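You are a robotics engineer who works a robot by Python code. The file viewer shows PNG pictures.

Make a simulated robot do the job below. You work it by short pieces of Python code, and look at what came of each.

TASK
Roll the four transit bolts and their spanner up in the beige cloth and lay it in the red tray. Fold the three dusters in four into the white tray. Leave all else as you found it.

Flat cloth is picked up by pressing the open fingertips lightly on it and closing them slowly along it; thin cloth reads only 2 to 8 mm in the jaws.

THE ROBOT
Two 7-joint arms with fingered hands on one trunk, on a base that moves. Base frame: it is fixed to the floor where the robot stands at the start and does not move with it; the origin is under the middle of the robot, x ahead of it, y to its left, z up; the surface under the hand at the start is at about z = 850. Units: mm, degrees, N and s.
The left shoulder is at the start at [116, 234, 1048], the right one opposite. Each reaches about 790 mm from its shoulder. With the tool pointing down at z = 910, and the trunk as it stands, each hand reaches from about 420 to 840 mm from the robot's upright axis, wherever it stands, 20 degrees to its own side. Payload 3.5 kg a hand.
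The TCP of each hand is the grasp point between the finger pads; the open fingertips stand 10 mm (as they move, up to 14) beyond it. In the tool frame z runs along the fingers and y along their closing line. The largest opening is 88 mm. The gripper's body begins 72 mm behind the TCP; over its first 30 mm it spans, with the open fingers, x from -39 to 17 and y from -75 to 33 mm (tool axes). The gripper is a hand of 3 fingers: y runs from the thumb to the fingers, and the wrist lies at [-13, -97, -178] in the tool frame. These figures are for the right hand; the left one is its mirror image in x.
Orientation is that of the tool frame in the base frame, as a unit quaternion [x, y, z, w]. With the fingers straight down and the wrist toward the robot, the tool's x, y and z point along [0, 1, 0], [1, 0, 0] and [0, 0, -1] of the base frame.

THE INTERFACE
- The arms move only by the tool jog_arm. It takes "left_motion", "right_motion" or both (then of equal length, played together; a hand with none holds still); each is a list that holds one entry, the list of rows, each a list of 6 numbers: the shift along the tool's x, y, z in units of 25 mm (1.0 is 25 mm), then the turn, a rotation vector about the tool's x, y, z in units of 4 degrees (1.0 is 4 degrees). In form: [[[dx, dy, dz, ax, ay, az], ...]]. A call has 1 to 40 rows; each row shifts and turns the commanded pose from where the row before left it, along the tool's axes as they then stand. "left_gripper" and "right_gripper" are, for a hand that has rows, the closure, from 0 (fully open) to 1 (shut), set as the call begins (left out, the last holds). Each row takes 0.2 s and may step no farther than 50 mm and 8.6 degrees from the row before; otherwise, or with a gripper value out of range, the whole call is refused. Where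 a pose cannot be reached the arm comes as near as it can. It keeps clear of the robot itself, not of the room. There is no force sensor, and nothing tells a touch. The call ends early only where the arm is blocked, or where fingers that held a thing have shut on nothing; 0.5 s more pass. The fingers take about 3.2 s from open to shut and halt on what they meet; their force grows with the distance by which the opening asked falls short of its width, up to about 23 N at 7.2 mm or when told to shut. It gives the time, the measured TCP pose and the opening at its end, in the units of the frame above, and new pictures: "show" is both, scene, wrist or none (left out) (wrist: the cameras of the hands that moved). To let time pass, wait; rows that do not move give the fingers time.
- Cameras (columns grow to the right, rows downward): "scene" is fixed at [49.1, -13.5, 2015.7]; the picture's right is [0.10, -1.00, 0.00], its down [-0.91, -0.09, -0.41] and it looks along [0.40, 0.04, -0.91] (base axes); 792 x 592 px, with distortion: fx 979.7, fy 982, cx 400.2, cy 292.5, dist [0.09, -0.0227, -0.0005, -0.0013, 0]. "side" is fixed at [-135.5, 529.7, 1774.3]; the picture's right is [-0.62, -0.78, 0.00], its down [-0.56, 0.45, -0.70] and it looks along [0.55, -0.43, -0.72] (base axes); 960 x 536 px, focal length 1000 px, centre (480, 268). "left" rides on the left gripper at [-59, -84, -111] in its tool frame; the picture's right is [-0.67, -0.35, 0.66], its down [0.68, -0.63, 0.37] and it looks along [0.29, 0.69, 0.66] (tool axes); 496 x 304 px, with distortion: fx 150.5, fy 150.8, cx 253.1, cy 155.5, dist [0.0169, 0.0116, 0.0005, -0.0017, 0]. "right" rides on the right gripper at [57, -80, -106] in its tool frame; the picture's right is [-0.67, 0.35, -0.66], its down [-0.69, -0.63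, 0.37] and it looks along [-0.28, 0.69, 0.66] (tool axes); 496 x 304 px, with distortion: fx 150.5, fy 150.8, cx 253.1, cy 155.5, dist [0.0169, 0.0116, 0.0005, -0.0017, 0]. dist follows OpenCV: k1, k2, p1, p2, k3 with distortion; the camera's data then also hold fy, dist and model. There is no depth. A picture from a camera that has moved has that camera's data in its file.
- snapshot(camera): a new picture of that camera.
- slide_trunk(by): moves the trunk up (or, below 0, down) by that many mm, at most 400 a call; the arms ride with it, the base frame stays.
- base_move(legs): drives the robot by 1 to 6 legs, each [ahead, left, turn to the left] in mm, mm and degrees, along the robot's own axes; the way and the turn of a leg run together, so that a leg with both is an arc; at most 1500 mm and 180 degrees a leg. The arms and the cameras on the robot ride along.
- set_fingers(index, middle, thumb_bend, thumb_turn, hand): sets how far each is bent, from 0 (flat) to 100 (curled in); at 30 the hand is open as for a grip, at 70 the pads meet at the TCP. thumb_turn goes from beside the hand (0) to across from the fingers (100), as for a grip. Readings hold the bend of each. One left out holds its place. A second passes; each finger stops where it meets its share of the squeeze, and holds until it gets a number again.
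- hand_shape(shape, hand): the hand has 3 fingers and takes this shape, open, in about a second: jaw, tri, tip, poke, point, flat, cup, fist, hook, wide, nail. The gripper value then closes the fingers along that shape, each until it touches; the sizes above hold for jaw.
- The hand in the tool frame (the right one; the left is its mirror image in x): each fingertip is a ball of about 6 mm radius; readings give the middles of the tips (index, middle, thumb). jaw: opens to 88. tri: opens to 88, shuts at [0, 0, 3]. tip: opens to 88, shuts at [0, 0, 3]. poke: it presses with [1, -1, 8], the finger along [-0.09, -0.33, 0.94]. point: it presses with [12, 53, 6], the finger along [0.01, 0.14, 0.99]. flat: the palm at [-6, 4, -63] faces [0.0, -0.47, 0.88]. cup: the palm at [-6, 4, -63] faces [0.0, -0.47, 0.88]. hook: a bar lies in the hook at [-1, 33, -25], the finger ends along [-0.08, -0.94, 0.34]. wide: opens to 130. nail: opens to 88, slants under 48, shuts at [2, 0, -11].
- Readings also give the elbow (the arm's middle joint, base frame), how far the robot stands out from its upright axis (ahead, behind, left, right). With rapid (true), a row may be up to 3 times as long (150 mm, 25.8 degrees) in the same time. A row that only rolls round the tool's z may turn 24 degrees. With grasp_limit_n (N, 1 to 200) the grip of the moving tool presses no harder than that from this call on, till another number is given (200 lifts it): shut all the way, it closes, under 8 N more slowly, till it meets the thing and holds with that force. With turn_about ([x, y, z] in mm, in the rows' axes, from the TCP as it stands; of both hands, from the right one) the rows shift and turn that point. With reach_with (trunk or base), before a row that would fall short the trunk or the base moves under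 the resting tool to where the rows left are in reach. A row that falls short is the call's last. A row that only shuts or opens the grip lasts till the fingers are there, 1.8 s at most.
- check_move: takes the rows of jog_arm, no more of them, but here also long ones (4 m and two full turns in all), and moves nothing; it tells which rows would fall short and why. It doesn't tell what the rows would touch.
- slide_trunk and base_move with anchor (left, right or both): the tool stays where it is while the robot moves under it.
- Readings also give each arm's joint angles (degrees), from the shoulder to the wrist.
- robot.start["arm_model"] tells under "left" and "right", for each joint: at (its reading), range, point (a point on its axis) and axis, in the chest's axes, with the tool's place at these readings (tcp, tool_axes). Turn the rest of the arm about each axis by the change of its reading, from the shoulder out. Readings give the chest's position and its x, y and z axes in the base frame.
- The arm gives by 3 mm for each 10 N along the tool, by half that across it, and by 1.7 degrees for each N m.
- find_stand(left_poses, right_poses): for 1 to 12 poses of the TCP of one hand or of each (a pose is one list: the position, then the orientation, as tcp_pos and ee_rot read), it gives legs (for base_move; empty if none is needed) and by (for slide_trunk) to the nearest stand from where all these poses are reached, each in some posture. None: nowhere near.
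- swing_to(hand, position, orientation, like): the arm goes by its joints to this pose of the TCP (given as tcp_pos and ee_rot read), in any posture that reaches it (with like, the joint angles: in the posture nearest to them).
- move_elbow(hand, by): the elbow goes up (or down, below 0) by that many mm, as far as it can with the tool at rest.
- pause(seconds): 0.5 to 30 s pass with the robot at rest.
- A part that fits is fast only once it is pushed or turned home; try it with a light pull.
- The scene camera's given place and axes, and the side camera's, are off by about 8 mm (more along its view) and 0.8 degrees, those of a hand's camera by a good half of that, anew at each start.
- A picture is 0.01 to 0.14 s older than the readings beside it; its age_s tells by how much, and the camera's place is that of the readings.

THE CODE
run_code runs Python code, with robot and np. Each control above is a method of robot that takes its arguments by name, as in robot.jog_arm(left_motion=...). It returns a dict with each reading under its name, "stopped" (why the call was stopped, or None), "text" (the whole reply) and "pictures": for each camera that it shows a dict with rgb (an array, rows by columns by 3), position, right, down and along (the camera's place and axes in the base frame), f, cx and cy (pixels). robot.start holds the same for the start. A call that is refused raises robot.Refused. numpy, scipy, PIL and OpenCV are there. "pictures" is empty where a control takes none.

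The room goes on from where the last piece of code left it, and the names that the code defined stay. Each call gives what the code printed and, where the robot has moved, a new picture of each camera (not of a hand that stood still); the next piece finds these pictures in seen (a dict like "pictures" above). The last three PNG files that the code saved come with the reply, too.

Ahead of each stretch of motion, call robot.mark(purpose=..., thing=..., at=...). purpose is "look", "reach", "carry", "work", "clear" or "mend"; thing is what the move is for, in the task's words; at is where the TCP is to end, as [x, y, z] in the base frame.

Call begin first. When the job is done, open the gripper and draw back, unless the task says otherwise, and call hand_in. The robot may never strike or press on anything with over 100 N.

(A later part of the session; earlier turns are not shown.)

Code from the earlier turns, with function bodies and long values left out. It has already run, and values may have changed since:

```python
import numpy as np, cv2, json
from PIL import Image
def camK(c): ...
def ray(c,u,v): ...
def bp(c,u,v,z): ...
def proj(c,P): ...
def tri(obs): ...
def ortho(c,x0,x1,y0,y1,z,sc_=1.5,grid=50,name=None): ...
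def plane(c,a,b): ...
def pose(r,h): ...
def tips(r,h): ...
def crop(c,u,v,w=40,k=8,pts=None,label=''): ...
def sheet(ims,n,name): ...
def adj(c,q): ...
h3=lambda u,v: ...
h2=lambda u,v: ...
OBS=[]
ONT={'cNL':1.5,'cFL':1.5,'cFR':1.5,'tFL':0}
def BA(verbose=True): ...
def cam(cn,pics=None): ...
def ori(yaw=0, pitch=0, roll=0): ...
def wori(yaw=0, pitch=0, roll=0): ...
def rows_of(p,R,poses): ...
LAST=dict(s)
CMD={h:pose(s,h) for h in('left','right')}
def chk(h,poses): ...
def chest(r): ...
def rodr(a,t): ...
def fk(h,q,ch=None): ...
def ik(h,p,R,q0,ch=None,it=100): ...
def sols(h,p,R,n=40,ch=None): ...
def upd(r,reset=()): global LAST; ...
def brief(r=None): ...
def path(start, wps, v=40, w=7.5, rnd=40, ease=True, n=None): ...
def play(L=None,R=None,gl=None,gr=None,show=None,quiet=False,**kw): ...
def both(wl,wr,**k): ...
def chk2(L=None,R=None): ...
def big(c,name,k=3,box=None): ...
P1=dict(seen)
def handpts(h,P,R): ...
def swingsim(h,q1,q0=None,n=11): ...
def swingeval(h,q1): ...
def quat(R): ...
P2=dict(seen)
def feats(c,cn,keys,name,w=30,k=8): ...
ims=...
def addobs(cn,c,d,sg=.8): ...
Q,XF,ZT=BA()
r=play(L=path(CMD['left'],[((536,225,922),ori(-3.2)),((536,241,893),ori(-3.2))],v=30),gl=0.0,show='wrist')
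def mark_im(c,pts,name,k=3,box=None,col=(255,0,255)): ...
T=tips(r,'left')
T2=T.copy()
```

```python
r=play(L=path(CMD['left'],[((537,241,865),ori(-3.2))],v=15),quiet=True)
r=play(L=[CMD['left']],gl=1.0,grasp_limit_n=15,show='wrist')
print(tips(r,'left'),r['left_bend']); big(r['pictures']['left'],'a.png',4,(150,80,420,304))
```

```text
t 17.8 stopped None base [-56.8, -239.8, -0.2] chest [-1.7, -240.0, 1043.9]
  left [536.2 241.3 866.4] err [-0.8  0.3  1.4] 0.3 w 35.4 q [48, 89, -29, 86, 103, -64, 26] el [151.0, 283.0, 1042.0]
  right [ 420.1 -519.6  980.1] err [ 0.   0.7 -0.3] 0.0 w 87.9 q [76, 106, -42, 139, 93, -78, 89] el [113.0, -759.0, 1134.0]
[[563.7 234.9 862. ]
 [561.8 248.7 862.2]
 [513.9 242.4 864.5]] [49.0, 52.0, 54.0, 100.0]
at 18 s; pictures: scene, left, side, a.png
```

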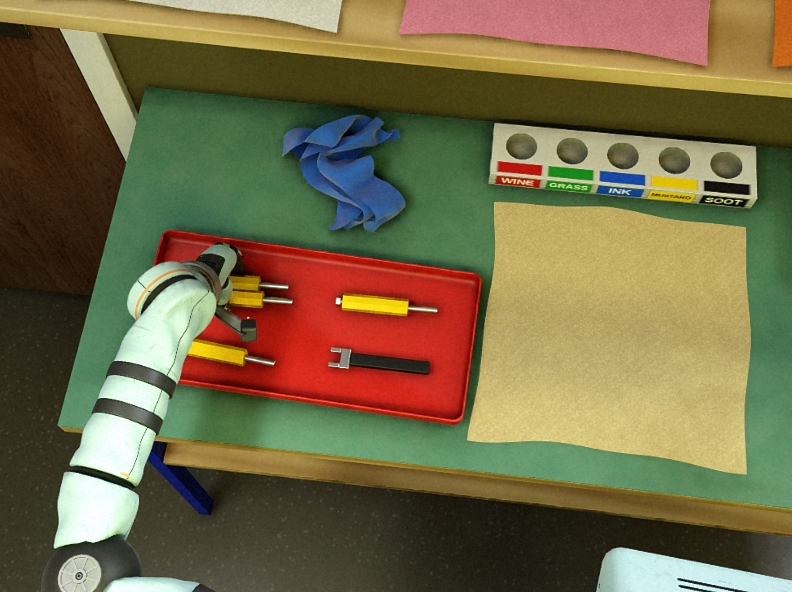

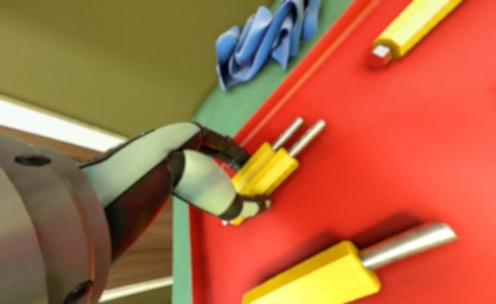

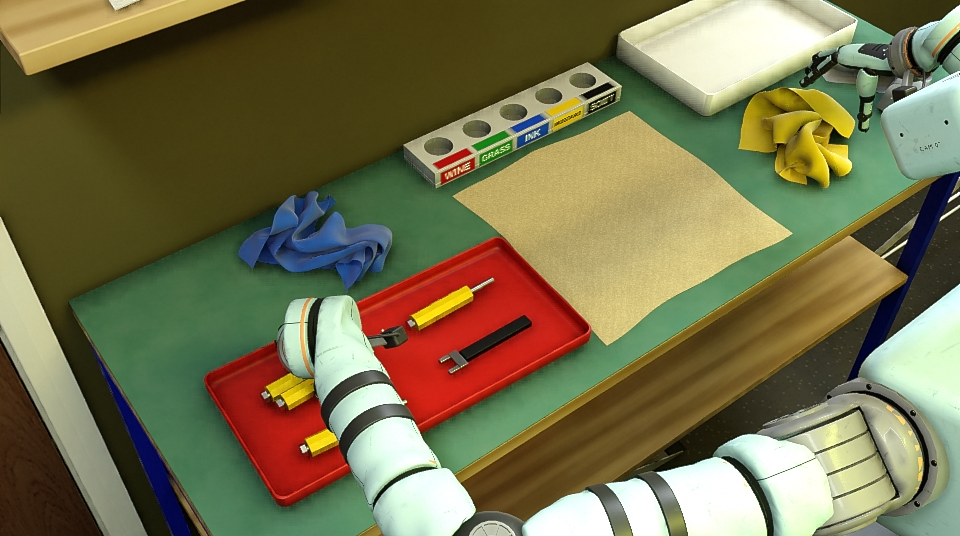

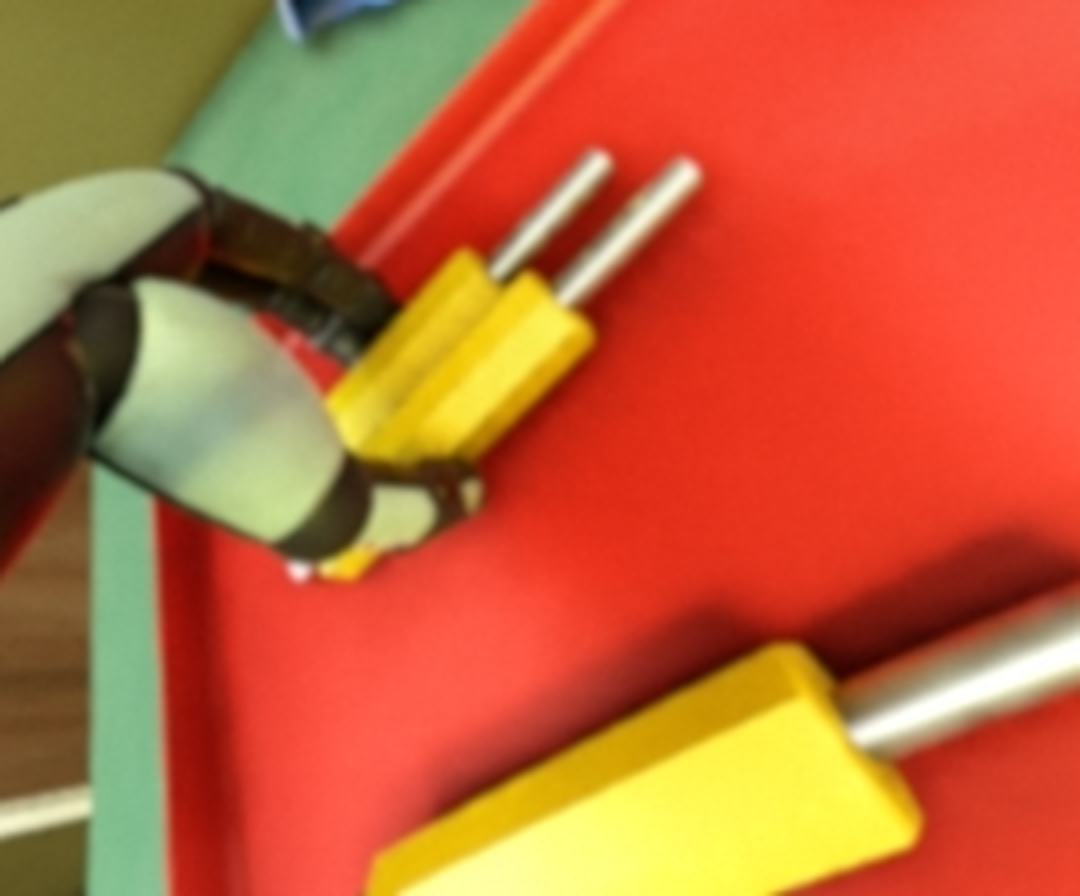

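```python
cl=cam('left'); 
for nm,(u,v) in dict(b1t=(604,157),b2t=(693,168),b1s=(496,277),b2s=(565,302),b2h=(300,570)).items():
    print(nm,bp(cl,150+(u+.5)/4-.5,80+(v+.5)/4-.5,864.5))
a=ortho(cam('scene'),500,580,140,320,864.5,sc_=6,grid=10); b=ortho(cam('side'),500,580,140,320,864.5,sc_=6,grid=10)
Image.fromarray(np.vstack([a,b])).save('a.png')
```

```text
b1t [549.7 167.5 864.5]
b2t [529.7 159.5 864.5]
b1s [548.6 204.5 864.5]
b2s [528.8 196.7 864.5]
b2h [528.8 291.3 864.5]
at 18 s; pictures: a.png
```

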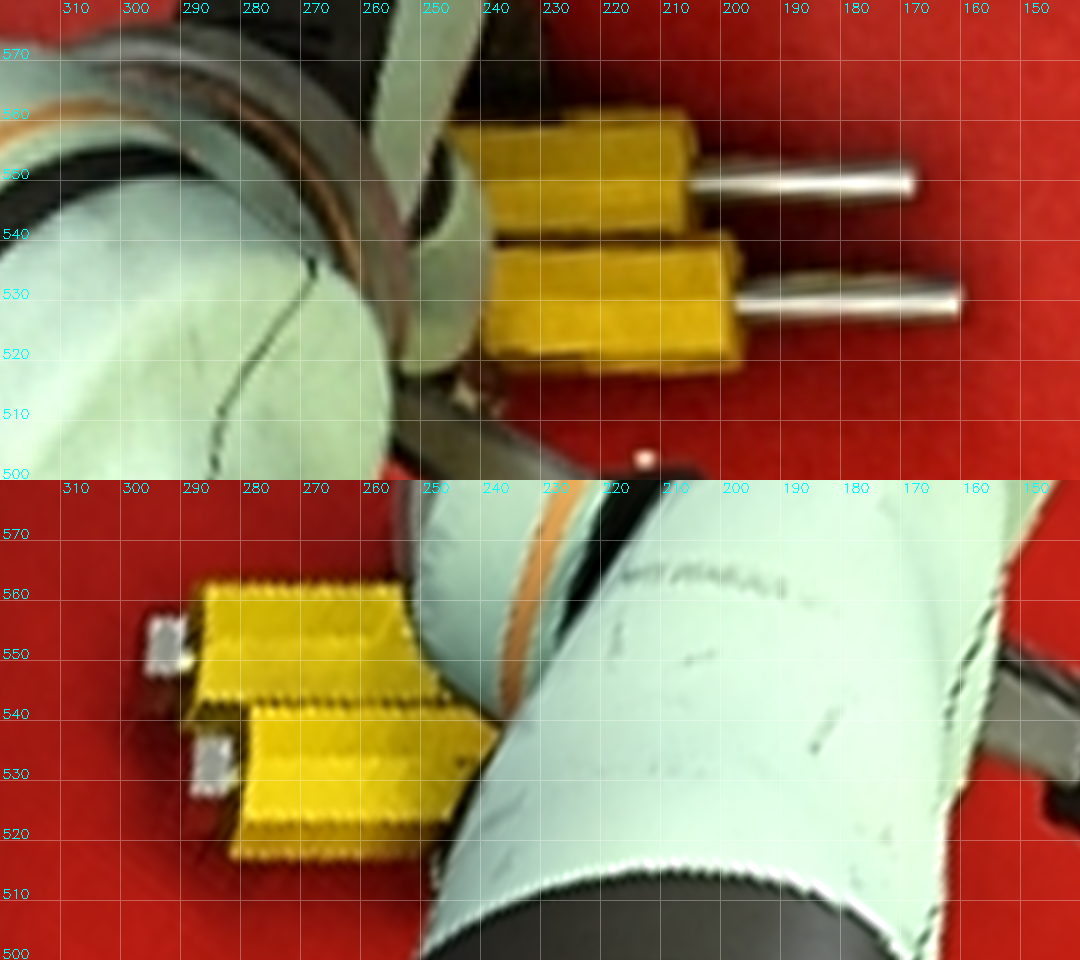

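```python
A=np.array([480.6,-173,863.0]); RA=ori(-5.5)
robot.mark(purpose='carry',thing='two transit bolts onto the beige cloth',at=A.tolist())
pp=path(CMD['left'],[((537,236,925),ori(-3.2)),((481,-168,925),RA),(A+[0,0,10],RA)],v=35,rnd=45)+[(A+[0,0,4],RA),(A,RA)]
print(chk2(L=pp))
r=play(L=pp,show='wrist'); print(tips(r,'left'))
```

```text
every row is in reach
t 22.4 stopped None base [-56.8, -239.8, -0.2] chest [-1.2, -241.1, 1044.1]
  left [ 479.4 -173.8  864.3] err [-1.2 -0.8  1.3] 0.3 w 34.3 q [86, 49, -60, 118, 84, -110, 112] el [325.0, 128.0, 1007.0]
  right [ 420.3 -520.7  979.8] err [ 0.2 -0.4 -0.6] 0.0 w 87.9 q [76, 106, -42, 139, 93, -78, 89] el [113.0, -759.0, 1134.0]
[[ 506.9 -180.1  860.6]
 [ 504.9 -166.1  860.5]
 [ 457.2 -171.8  862.3]]
at 22 s; pictures: scene, left, side
```

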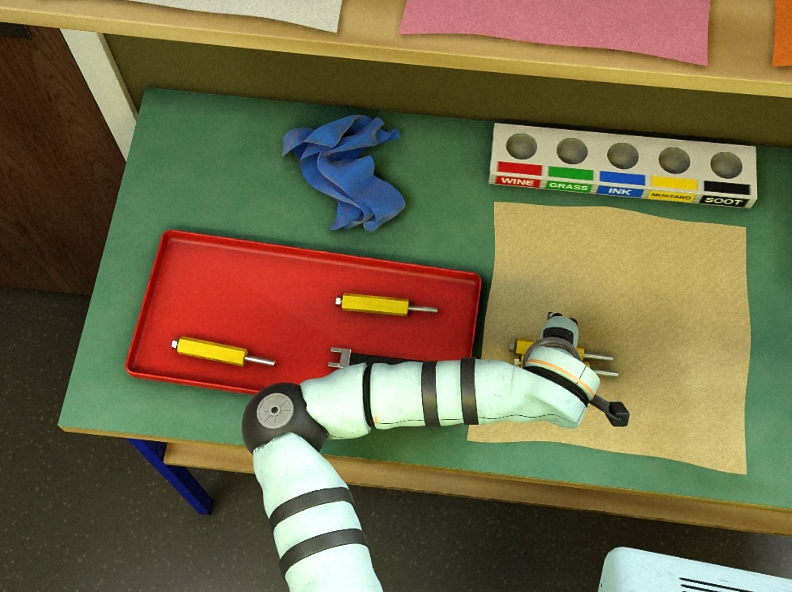

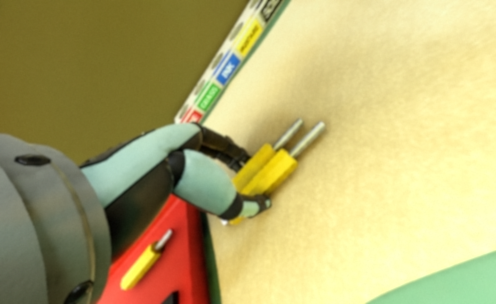

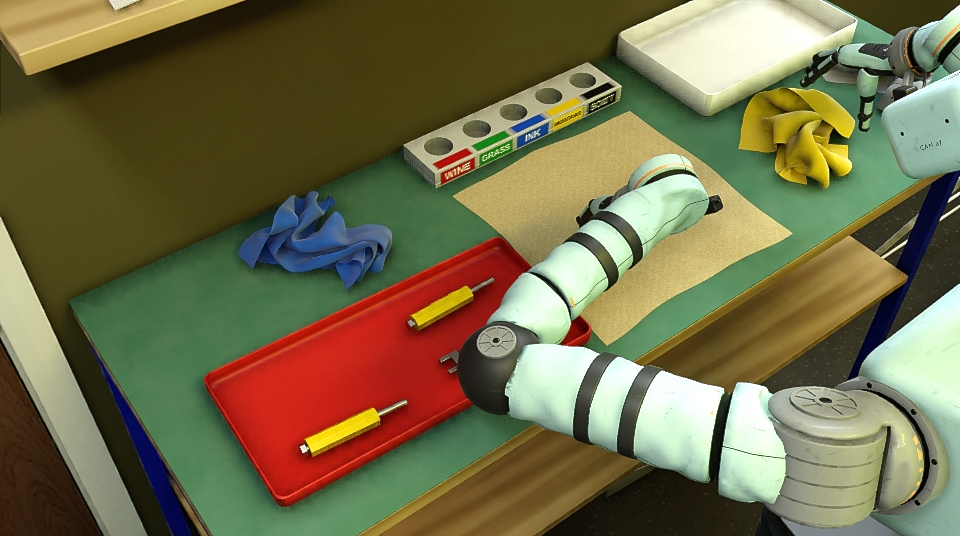

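```python
robot.mark(purpose='clear',thing='two transit bolts',at=[481,-173,900])
play(L=[CMD['left']],gl=0.42,quiet=True)
robot.mark(purpose='reach',thing='third transit bolt',at=[533,51,865])
Rb=ori(-1.5)
r=play(L=path(CMD['left'],[((481,-172,925),RA),((533.5,48,925),Rb),((533.5,51,865),Rb)],v=35,rnd=35),quiet=True)
r=play(L=[CMD['left']],gl=1.0,show='wrist'); print(tips(r,'left'))
a=ortho(cam('scene',r['pictures']) if 'scene' in r['pictures'] else adj(robot.snapshot(camera='scene')['pictures']['scene'],Q['scene']),380,600,-430,320,862,sc_=2.2,grid=50,name='a.png')
big(r['pictures']['left'],'b.png',4,(150,80,420,304))
```

```text
t 28.8 stopped None base [-56.8, -239.8, -0.2] chest [-1.3, -240.4, 1043.5]
  left [532.6  50.6 866.7] err [-0.9 -0.4  1.7] 0.4 w 14.0 q [64, 77, -40, 110, 84, -83, 72] el [215.0, 251.0, 1016.0]
  right [ 420.2 -519.9  980. ] err [ 0.1  0.4 -0.4] 0.0 w 87.9 q [76, 106, -42, 139, 93, -78, 89] el [113.0, -759.0, 1134.0]
[[544.7  44.5 863.4]
 [544.2  59.1 864.2]
 [516.2  50.6 863.4]]
at 29 s; pictures: scene, left, side, a.png, b.png
```

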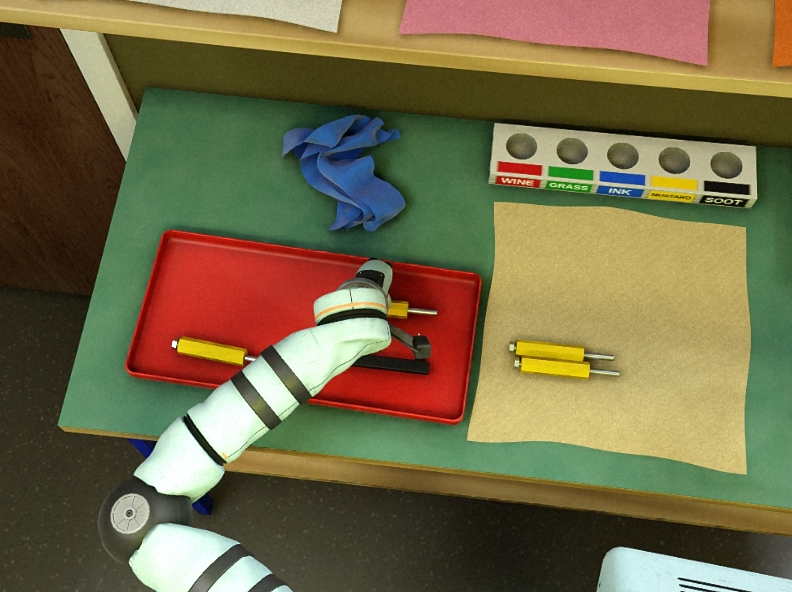

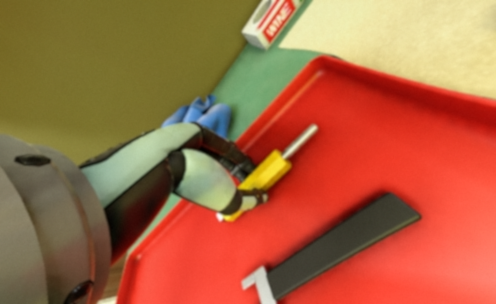

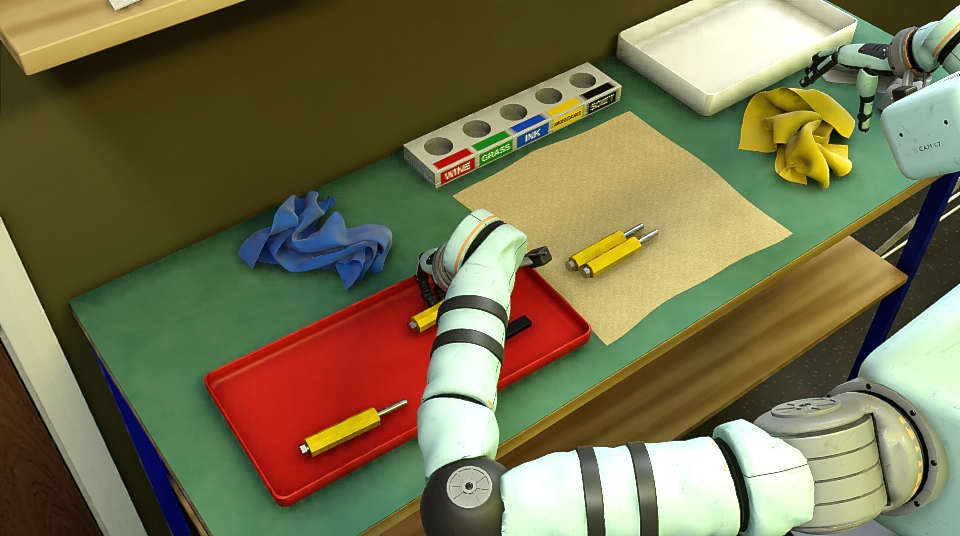

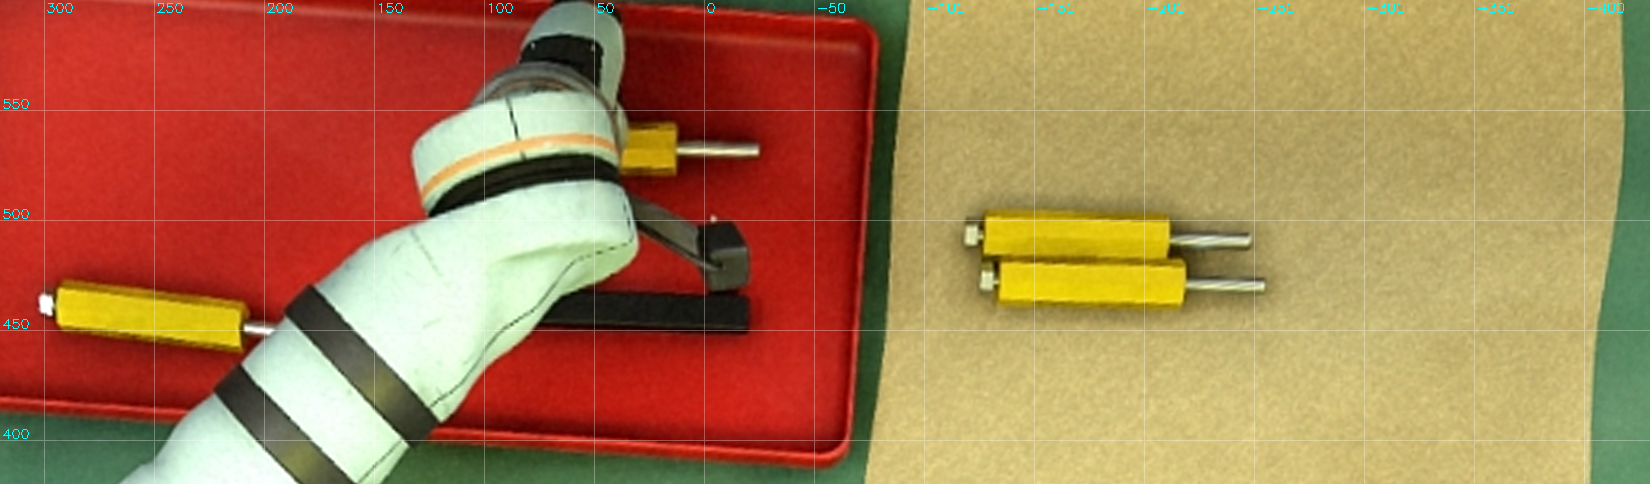

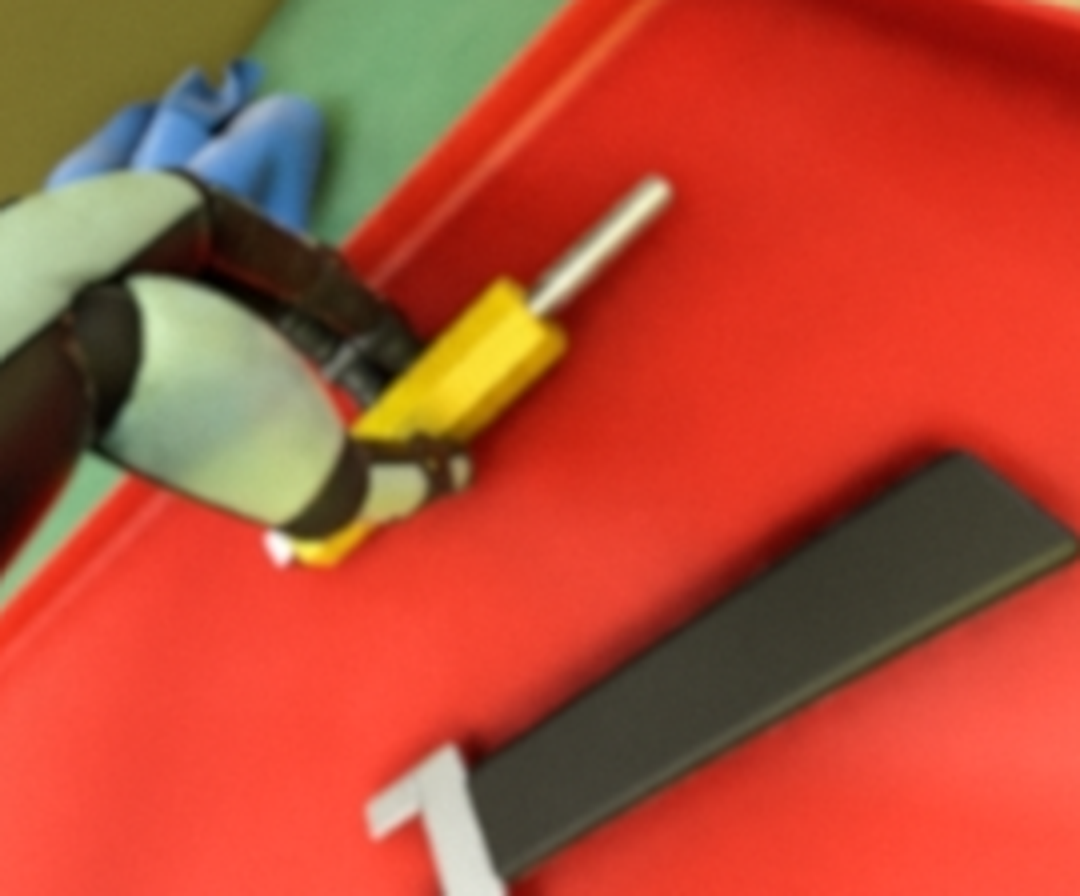

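```python
Rc=ori(-7.5); C=np.array([498.5,244.5,865.])
robot.mark(purpose='carry',thing='third transit bolt beside the fourth',at=C.tolist())
play(L=path(CMD['left'],[((532,54,905),Rb),((499,241,905),Rc),(C+[0,0,6],Rc)],v=35,rnd=30)+[(C+[0,0,2],Rc),(C,Rc)],quiet=True)
play(L=[CMD['left']],gl=0.70,quiet=True)
robot.mark(purpose='reach',thing='third and fourth transit bolts',at=[476,247,865])
D=np.array([476,247,865.])
r=play(L=path(CMD['left'],[(C+[0,0,28],Rc)],v=15),show='wrist')
big(r['pictures']['left'],'b.png',4,(150,80,420,304))
ortho(cam('left',r['pictures']),420,540,140,320,863.5,sc_=6,grid=10,name='a.png');
```

```text
t 33.8 stopped None base [-56.8, -239.8, -0.2] chest [-1.9, -240.0, 1043.5]
  left [498.  244.7 894.6] err [-0.5  0.2  1.6] 0.3 w 24.4 q [40, 101, -26, 93, 114, -57, 18] el [113.0, 289.0, 1089.0]
  right [ 420.1 -519.5  980.2] err [ 0.   0.8 -0.2] 0.1 w 87.9 q [76, 106, -42, 139, 93, -78, 89] el [114.0, -759.0, 1133.0]
at 34 s; pictures: scene, left, side, b.png, a.png
```

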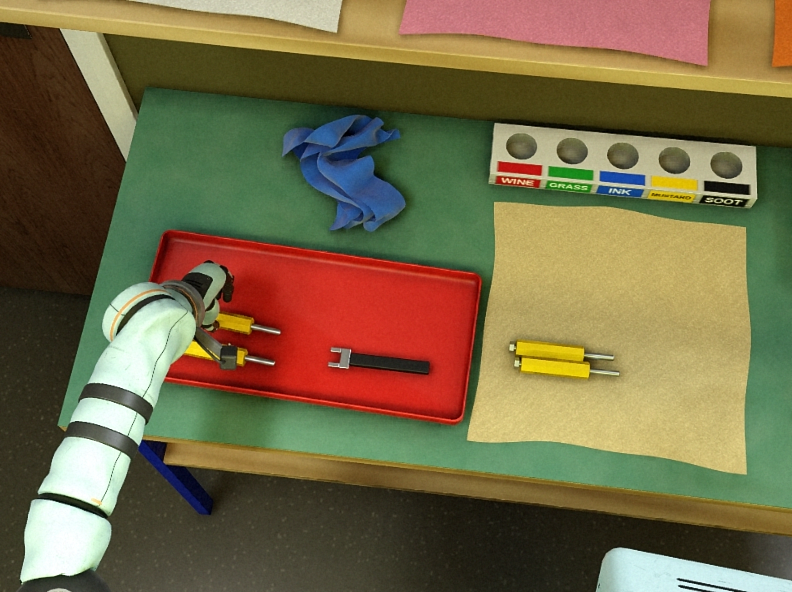

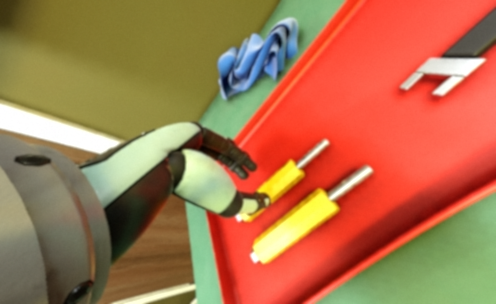

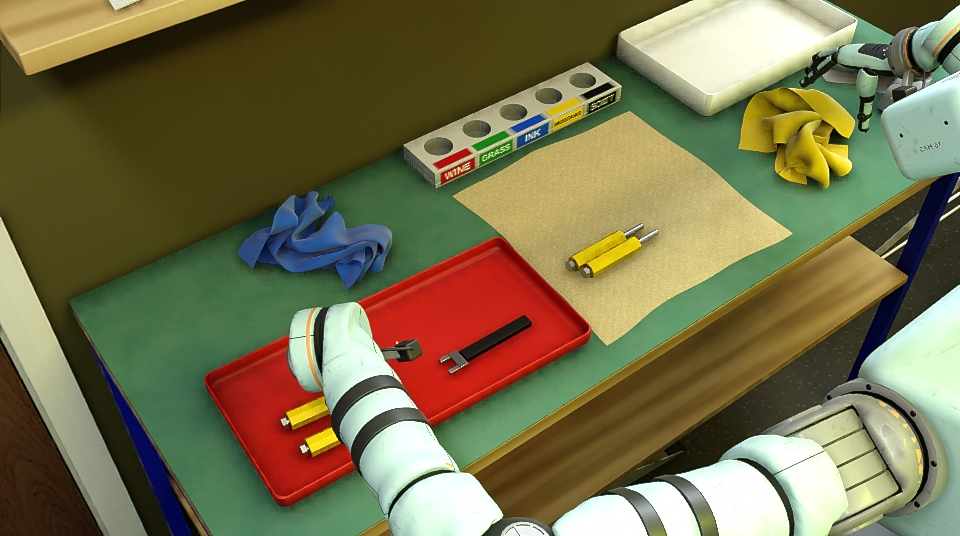

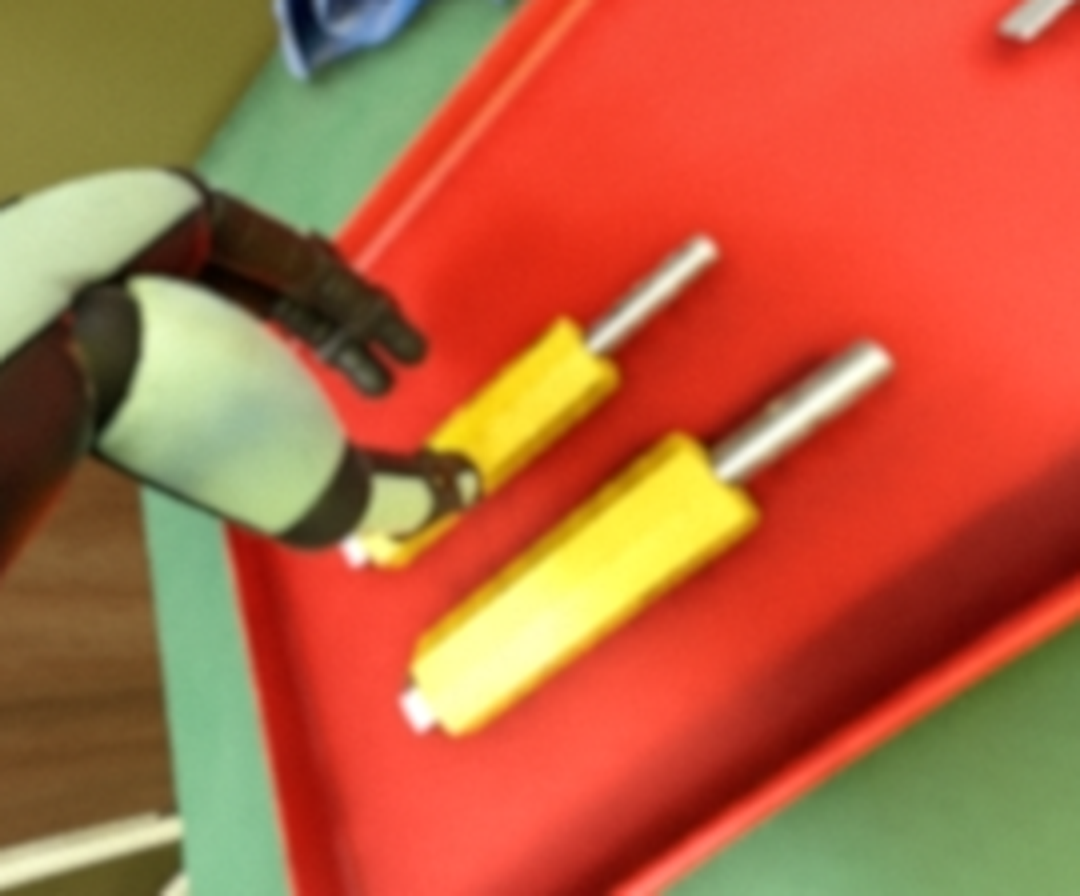

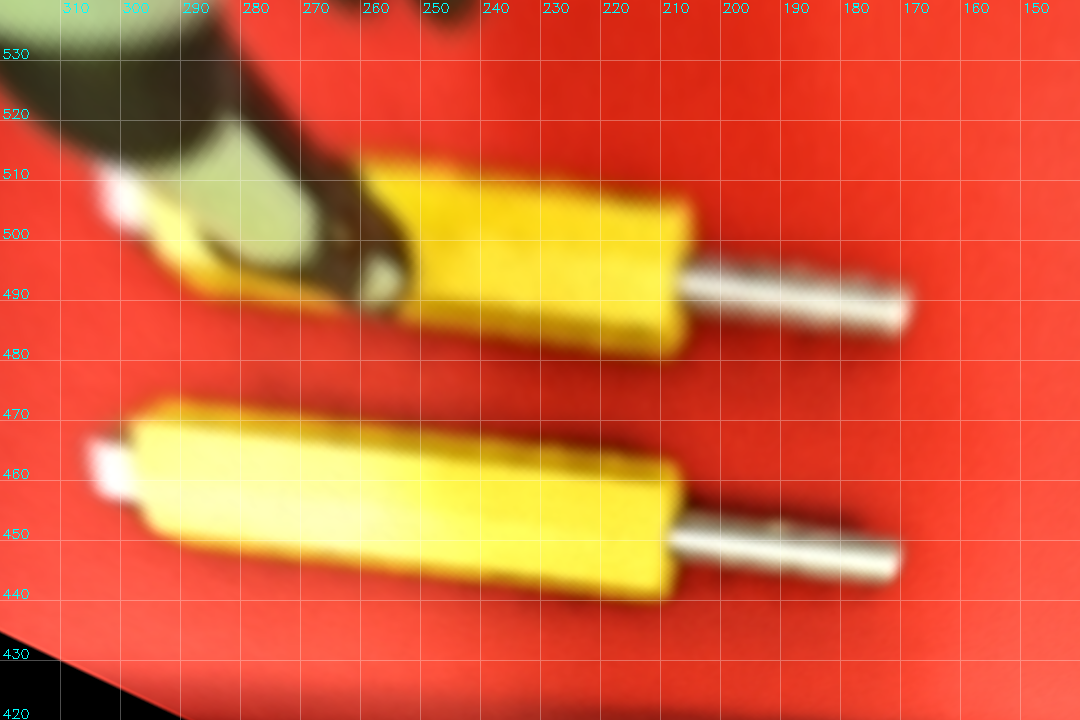

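```python
D=np.array([476.5,247,865.]); Rd=ori(-8)
play(L=path(CMD['left'],[(D+[0,0,27],Rd)],n=7),gl=0.13,quiet=True)
play(L=path(CMD['left'],[(D,Rd)],v=15),quiet=True)
r=play(L=[CMD['left']],gl=1.0,show='both'); print(tips(r,'left'))
a=ortho(cam('scene',r['pictures']),440,520,140,320,863.5,sc_=6,grid=10); b=ortho(cam('left',r['pictures']),440,520,140,320,863.5,sc_=6,grid=10)
Image.fromarray(np.vstack([a,b])).save('a.png')
```

```text
t 41.7 stopped None base [-56.8, -239.8, -0.2] chest [-1.8, -239.9, 1043.5]
  left [476.4 246.7 866.7] err [-0.1 -0.3  1.7] 0.2 w 33.5 q [32, 106, -28, 97, 116, -45, 13] el [98.0, 287.0, 1108.0]
  right [ 420.2 -519.5  980.2] err [ 0.1  0.8 -0.2] 0.0 w 87.9 q [76, 106, -42, 139, 93, -78, 89] el [114.0, -759.0, 1133.0]
[[499.7 238.2 863.5]
 [499.3 252.9 862.8]
 [452.1 250.6 864.6]]
at 42 s; pictures: scene, left, side, a.png
```

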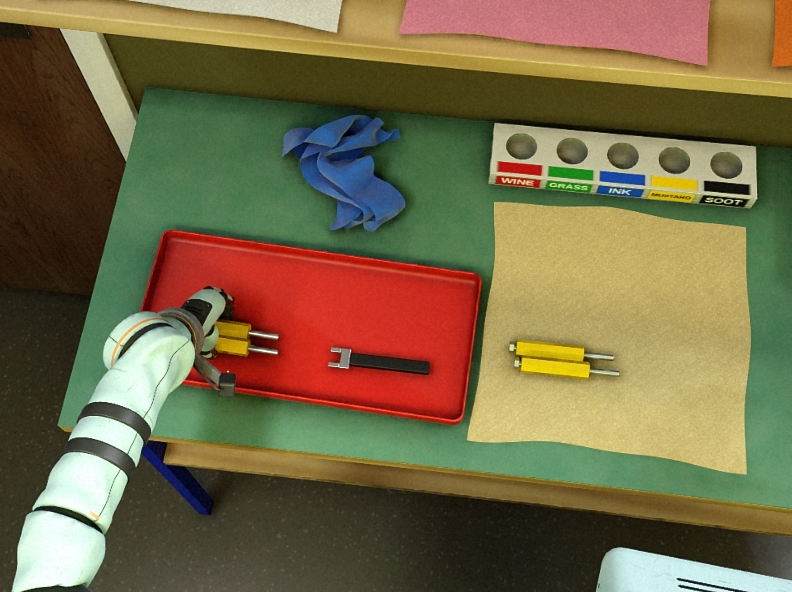

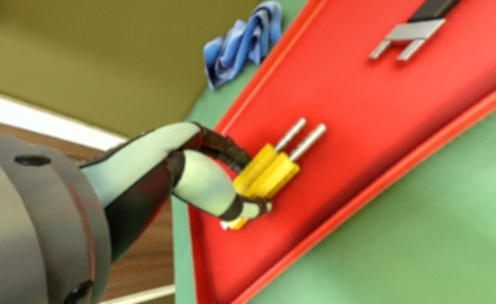

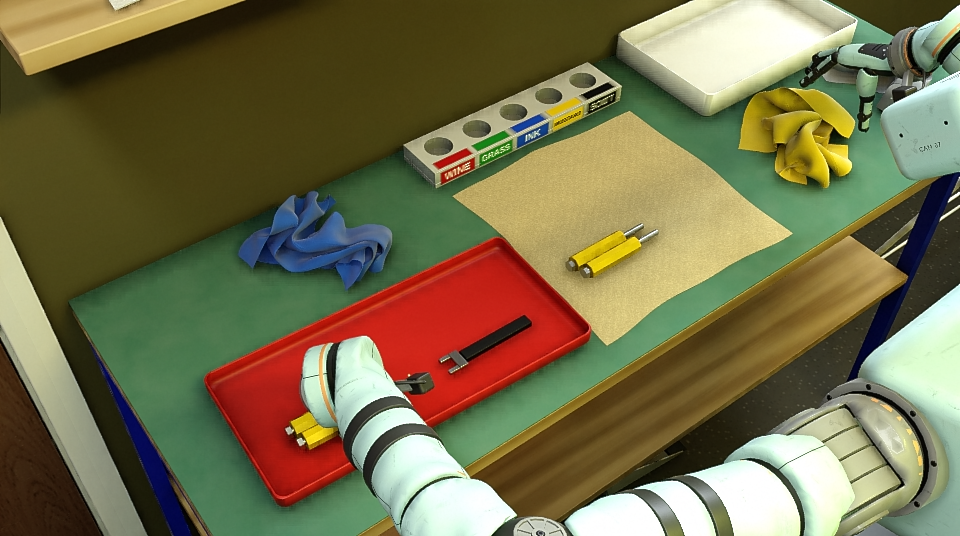

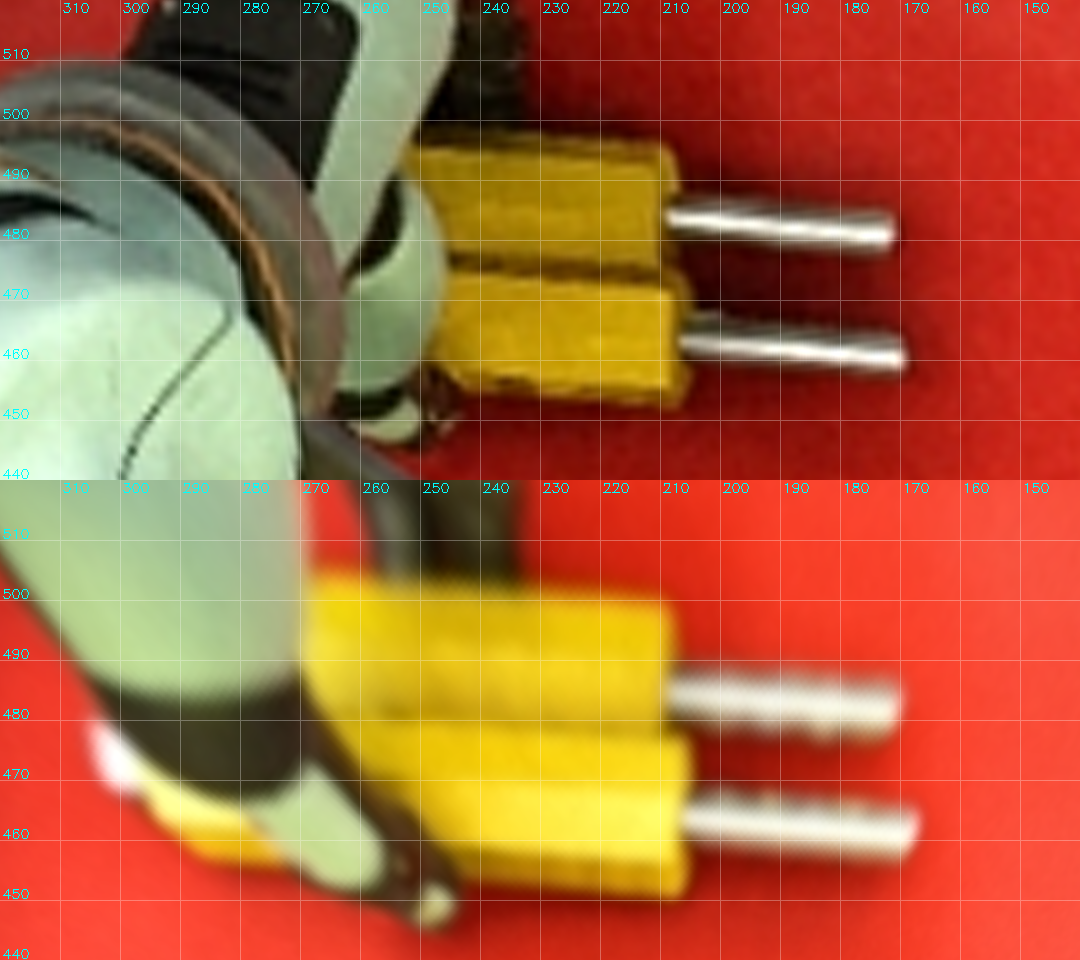

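```python
B=np.array([479.8,-308,863.]); RB=ori(-5.7)
robot.mark(purpose='carry',thing='two transit bolts onto the beige cloth',at=B.tolist())
pp=path(CMD['left'],[((477,242,925),Rd),((480,-312,925),RB),(B+[0,-2,20],RB)],v=38,rnd=40)+[(B+[0,-1,10],RB),(B+[0,0,4],RB),(B,RB)]
print(chk2(L=pp))
r=play(L=pp,show='both'); print(tips(r,'left'))
ortho(cam('scene',r['pictures']),420,540,-430,-70,862,sc_=4,grid=10,name='a.png');
```

```text
every row is in reach
t 47.4 stopped None base [-56.8, -239.8, -0.2] chest [-1.0, -241.9, 1044.0]
  left [ 478.5 -308.4  864.9] err [-1.3 -0.4  1.9] 0.1 w 33.5 q [96, 26, -65, 99, 84, -114, 120] el [358.0, 0.0, 1012.0]
  right [ 420.3 -521.   979.7] err [ 0.2 -0.7 -0.7] 0.0 w 87.9 q [76, 106, -42, 139, 93, -78, 89] el [113.0, -759.0, 1134.0]
[[ 502.2 -315.9  861.6]
 [ 501.1 -301.2  860.9]
 [ 454.1 -305.6  862.9]]
at 48 s; pictures: scene, left, side, a.png
```

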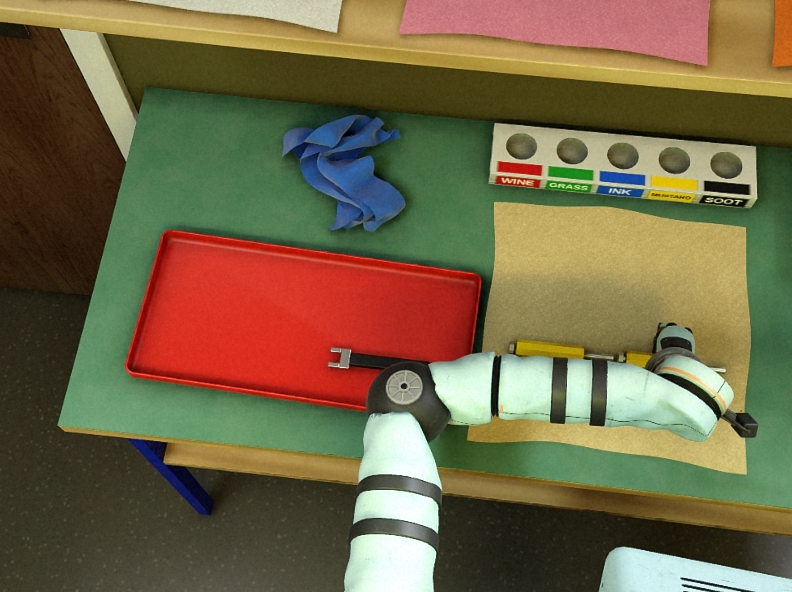

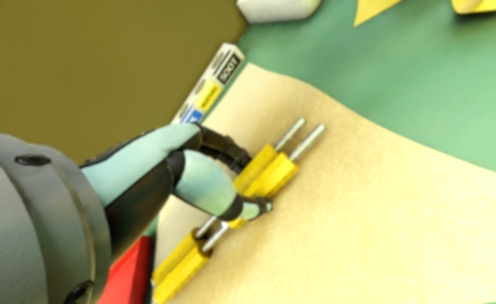

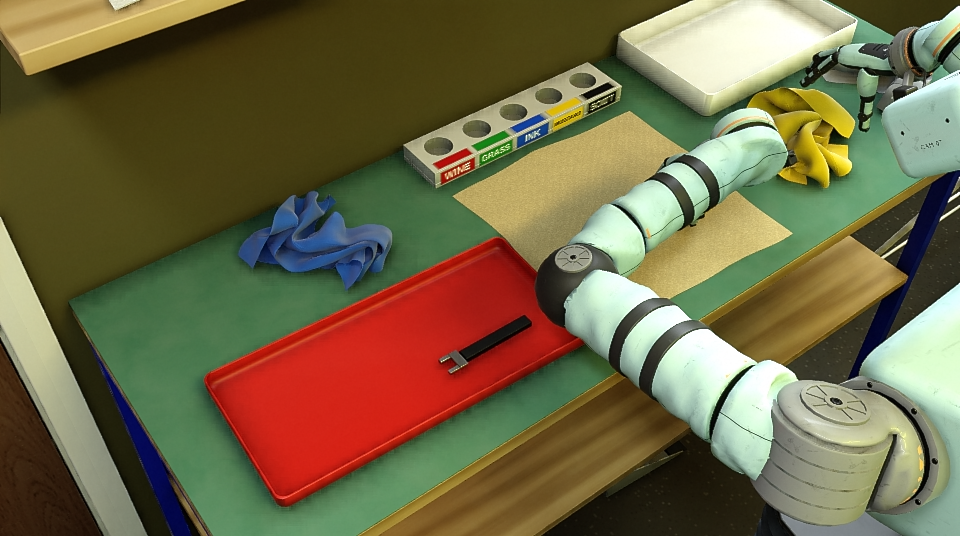

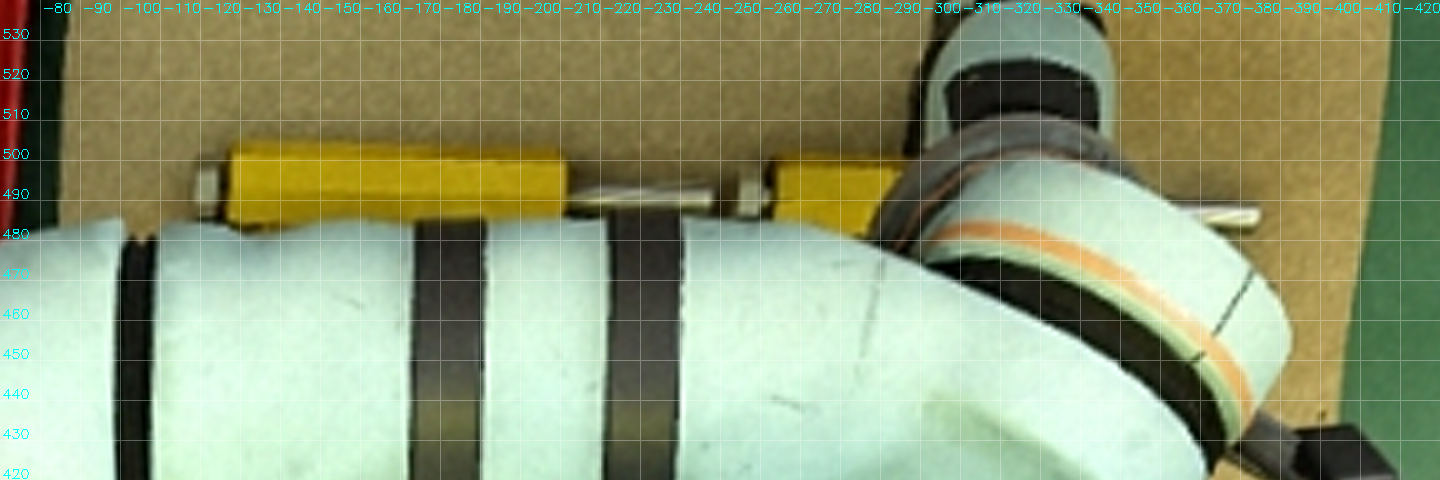

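```python
robot.mark(purpose='clear',thing='two transit bolts',at=[480,-308,900])
play(L=[CMD['left']],gl=0.45,quiet=True)
Sp=np.array([461.3,45,861.]); Rs=ori(-3)
robot.mark(purpose='reach',thing='spanner',at=Sp.tolist())
play(L=path(CMD['left'],[((480,-308,915),RB),((470,-170,920),RB)],v=35,rnd=30)[:-1],quiet=True) if False else None
r=play(L=path(CMD['left'],[((480,-307,920),RB),((461.3,42,920),Rs),(Sp+[0,0,8],Rs)],v=38,rnd=35)+[(Sp+[0,0,3],Rs),(Sp,Rs)]); print(tips(r,'left'))
r=play(L=[CMD['left']],gl=1.0,grasp_limit_n=12,show='both'); print(tips(r,'left'))
big(r['pictures']['left'],'b.png',4,(150,80,420,304))
ortho(cam('scene',r['pictures']),350,560,-440,130,862,sc_=2.8,grid=50,name='a.png');
```

```text
t 52.4 stopped None base [-56.8, -239.8, -0.2] chest [-1.6, -240.5, 1043.2]
  left [460.7  45.6 863.6] err [-0.6  0.6  2.6] 0.3 w 48.9 q [55, 87, -35, 126, 84, -81, 79] el [169.0, 276.0, 1039.0]
  right [ 420.  -519.9  980.1] err [-0.1  0.4 -0.3] 0.0 w 87.9 q [76, 106, -42, 139, 93, -78, 89] el [113.0, -759.0, 1133.0]
[[490.9  39.8 860.7]
 [491.8  52.3 860.5]
 [430.2  47.7 860.3]]
t 54.7 stopped None base [-56.8, -239.8, -0.2] chest [-1.7, -240.5, 1043.1]
  left [460.7  45.4 864. ] err [-0.6  0.4  3. ] 0.3 w 9.6 q [55, 87, -35, 126, 84, -81, 79] el [169.0, 276.0, 1039.0]
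  right [ 420.  -520.   980.1] err [-0.1  0.3 -0.3] 0.0 w 87.9 q [76, 106, -42, 139, 93, -78, 89] el [113.0, -759.0, 1133.0]
[[468.9  40.2 860.5]
 [470.   54.1 861. ]
 [445.7  46.3 861. ]]
at 55 s; pictures: scene, left, side, b.png, a.png
```

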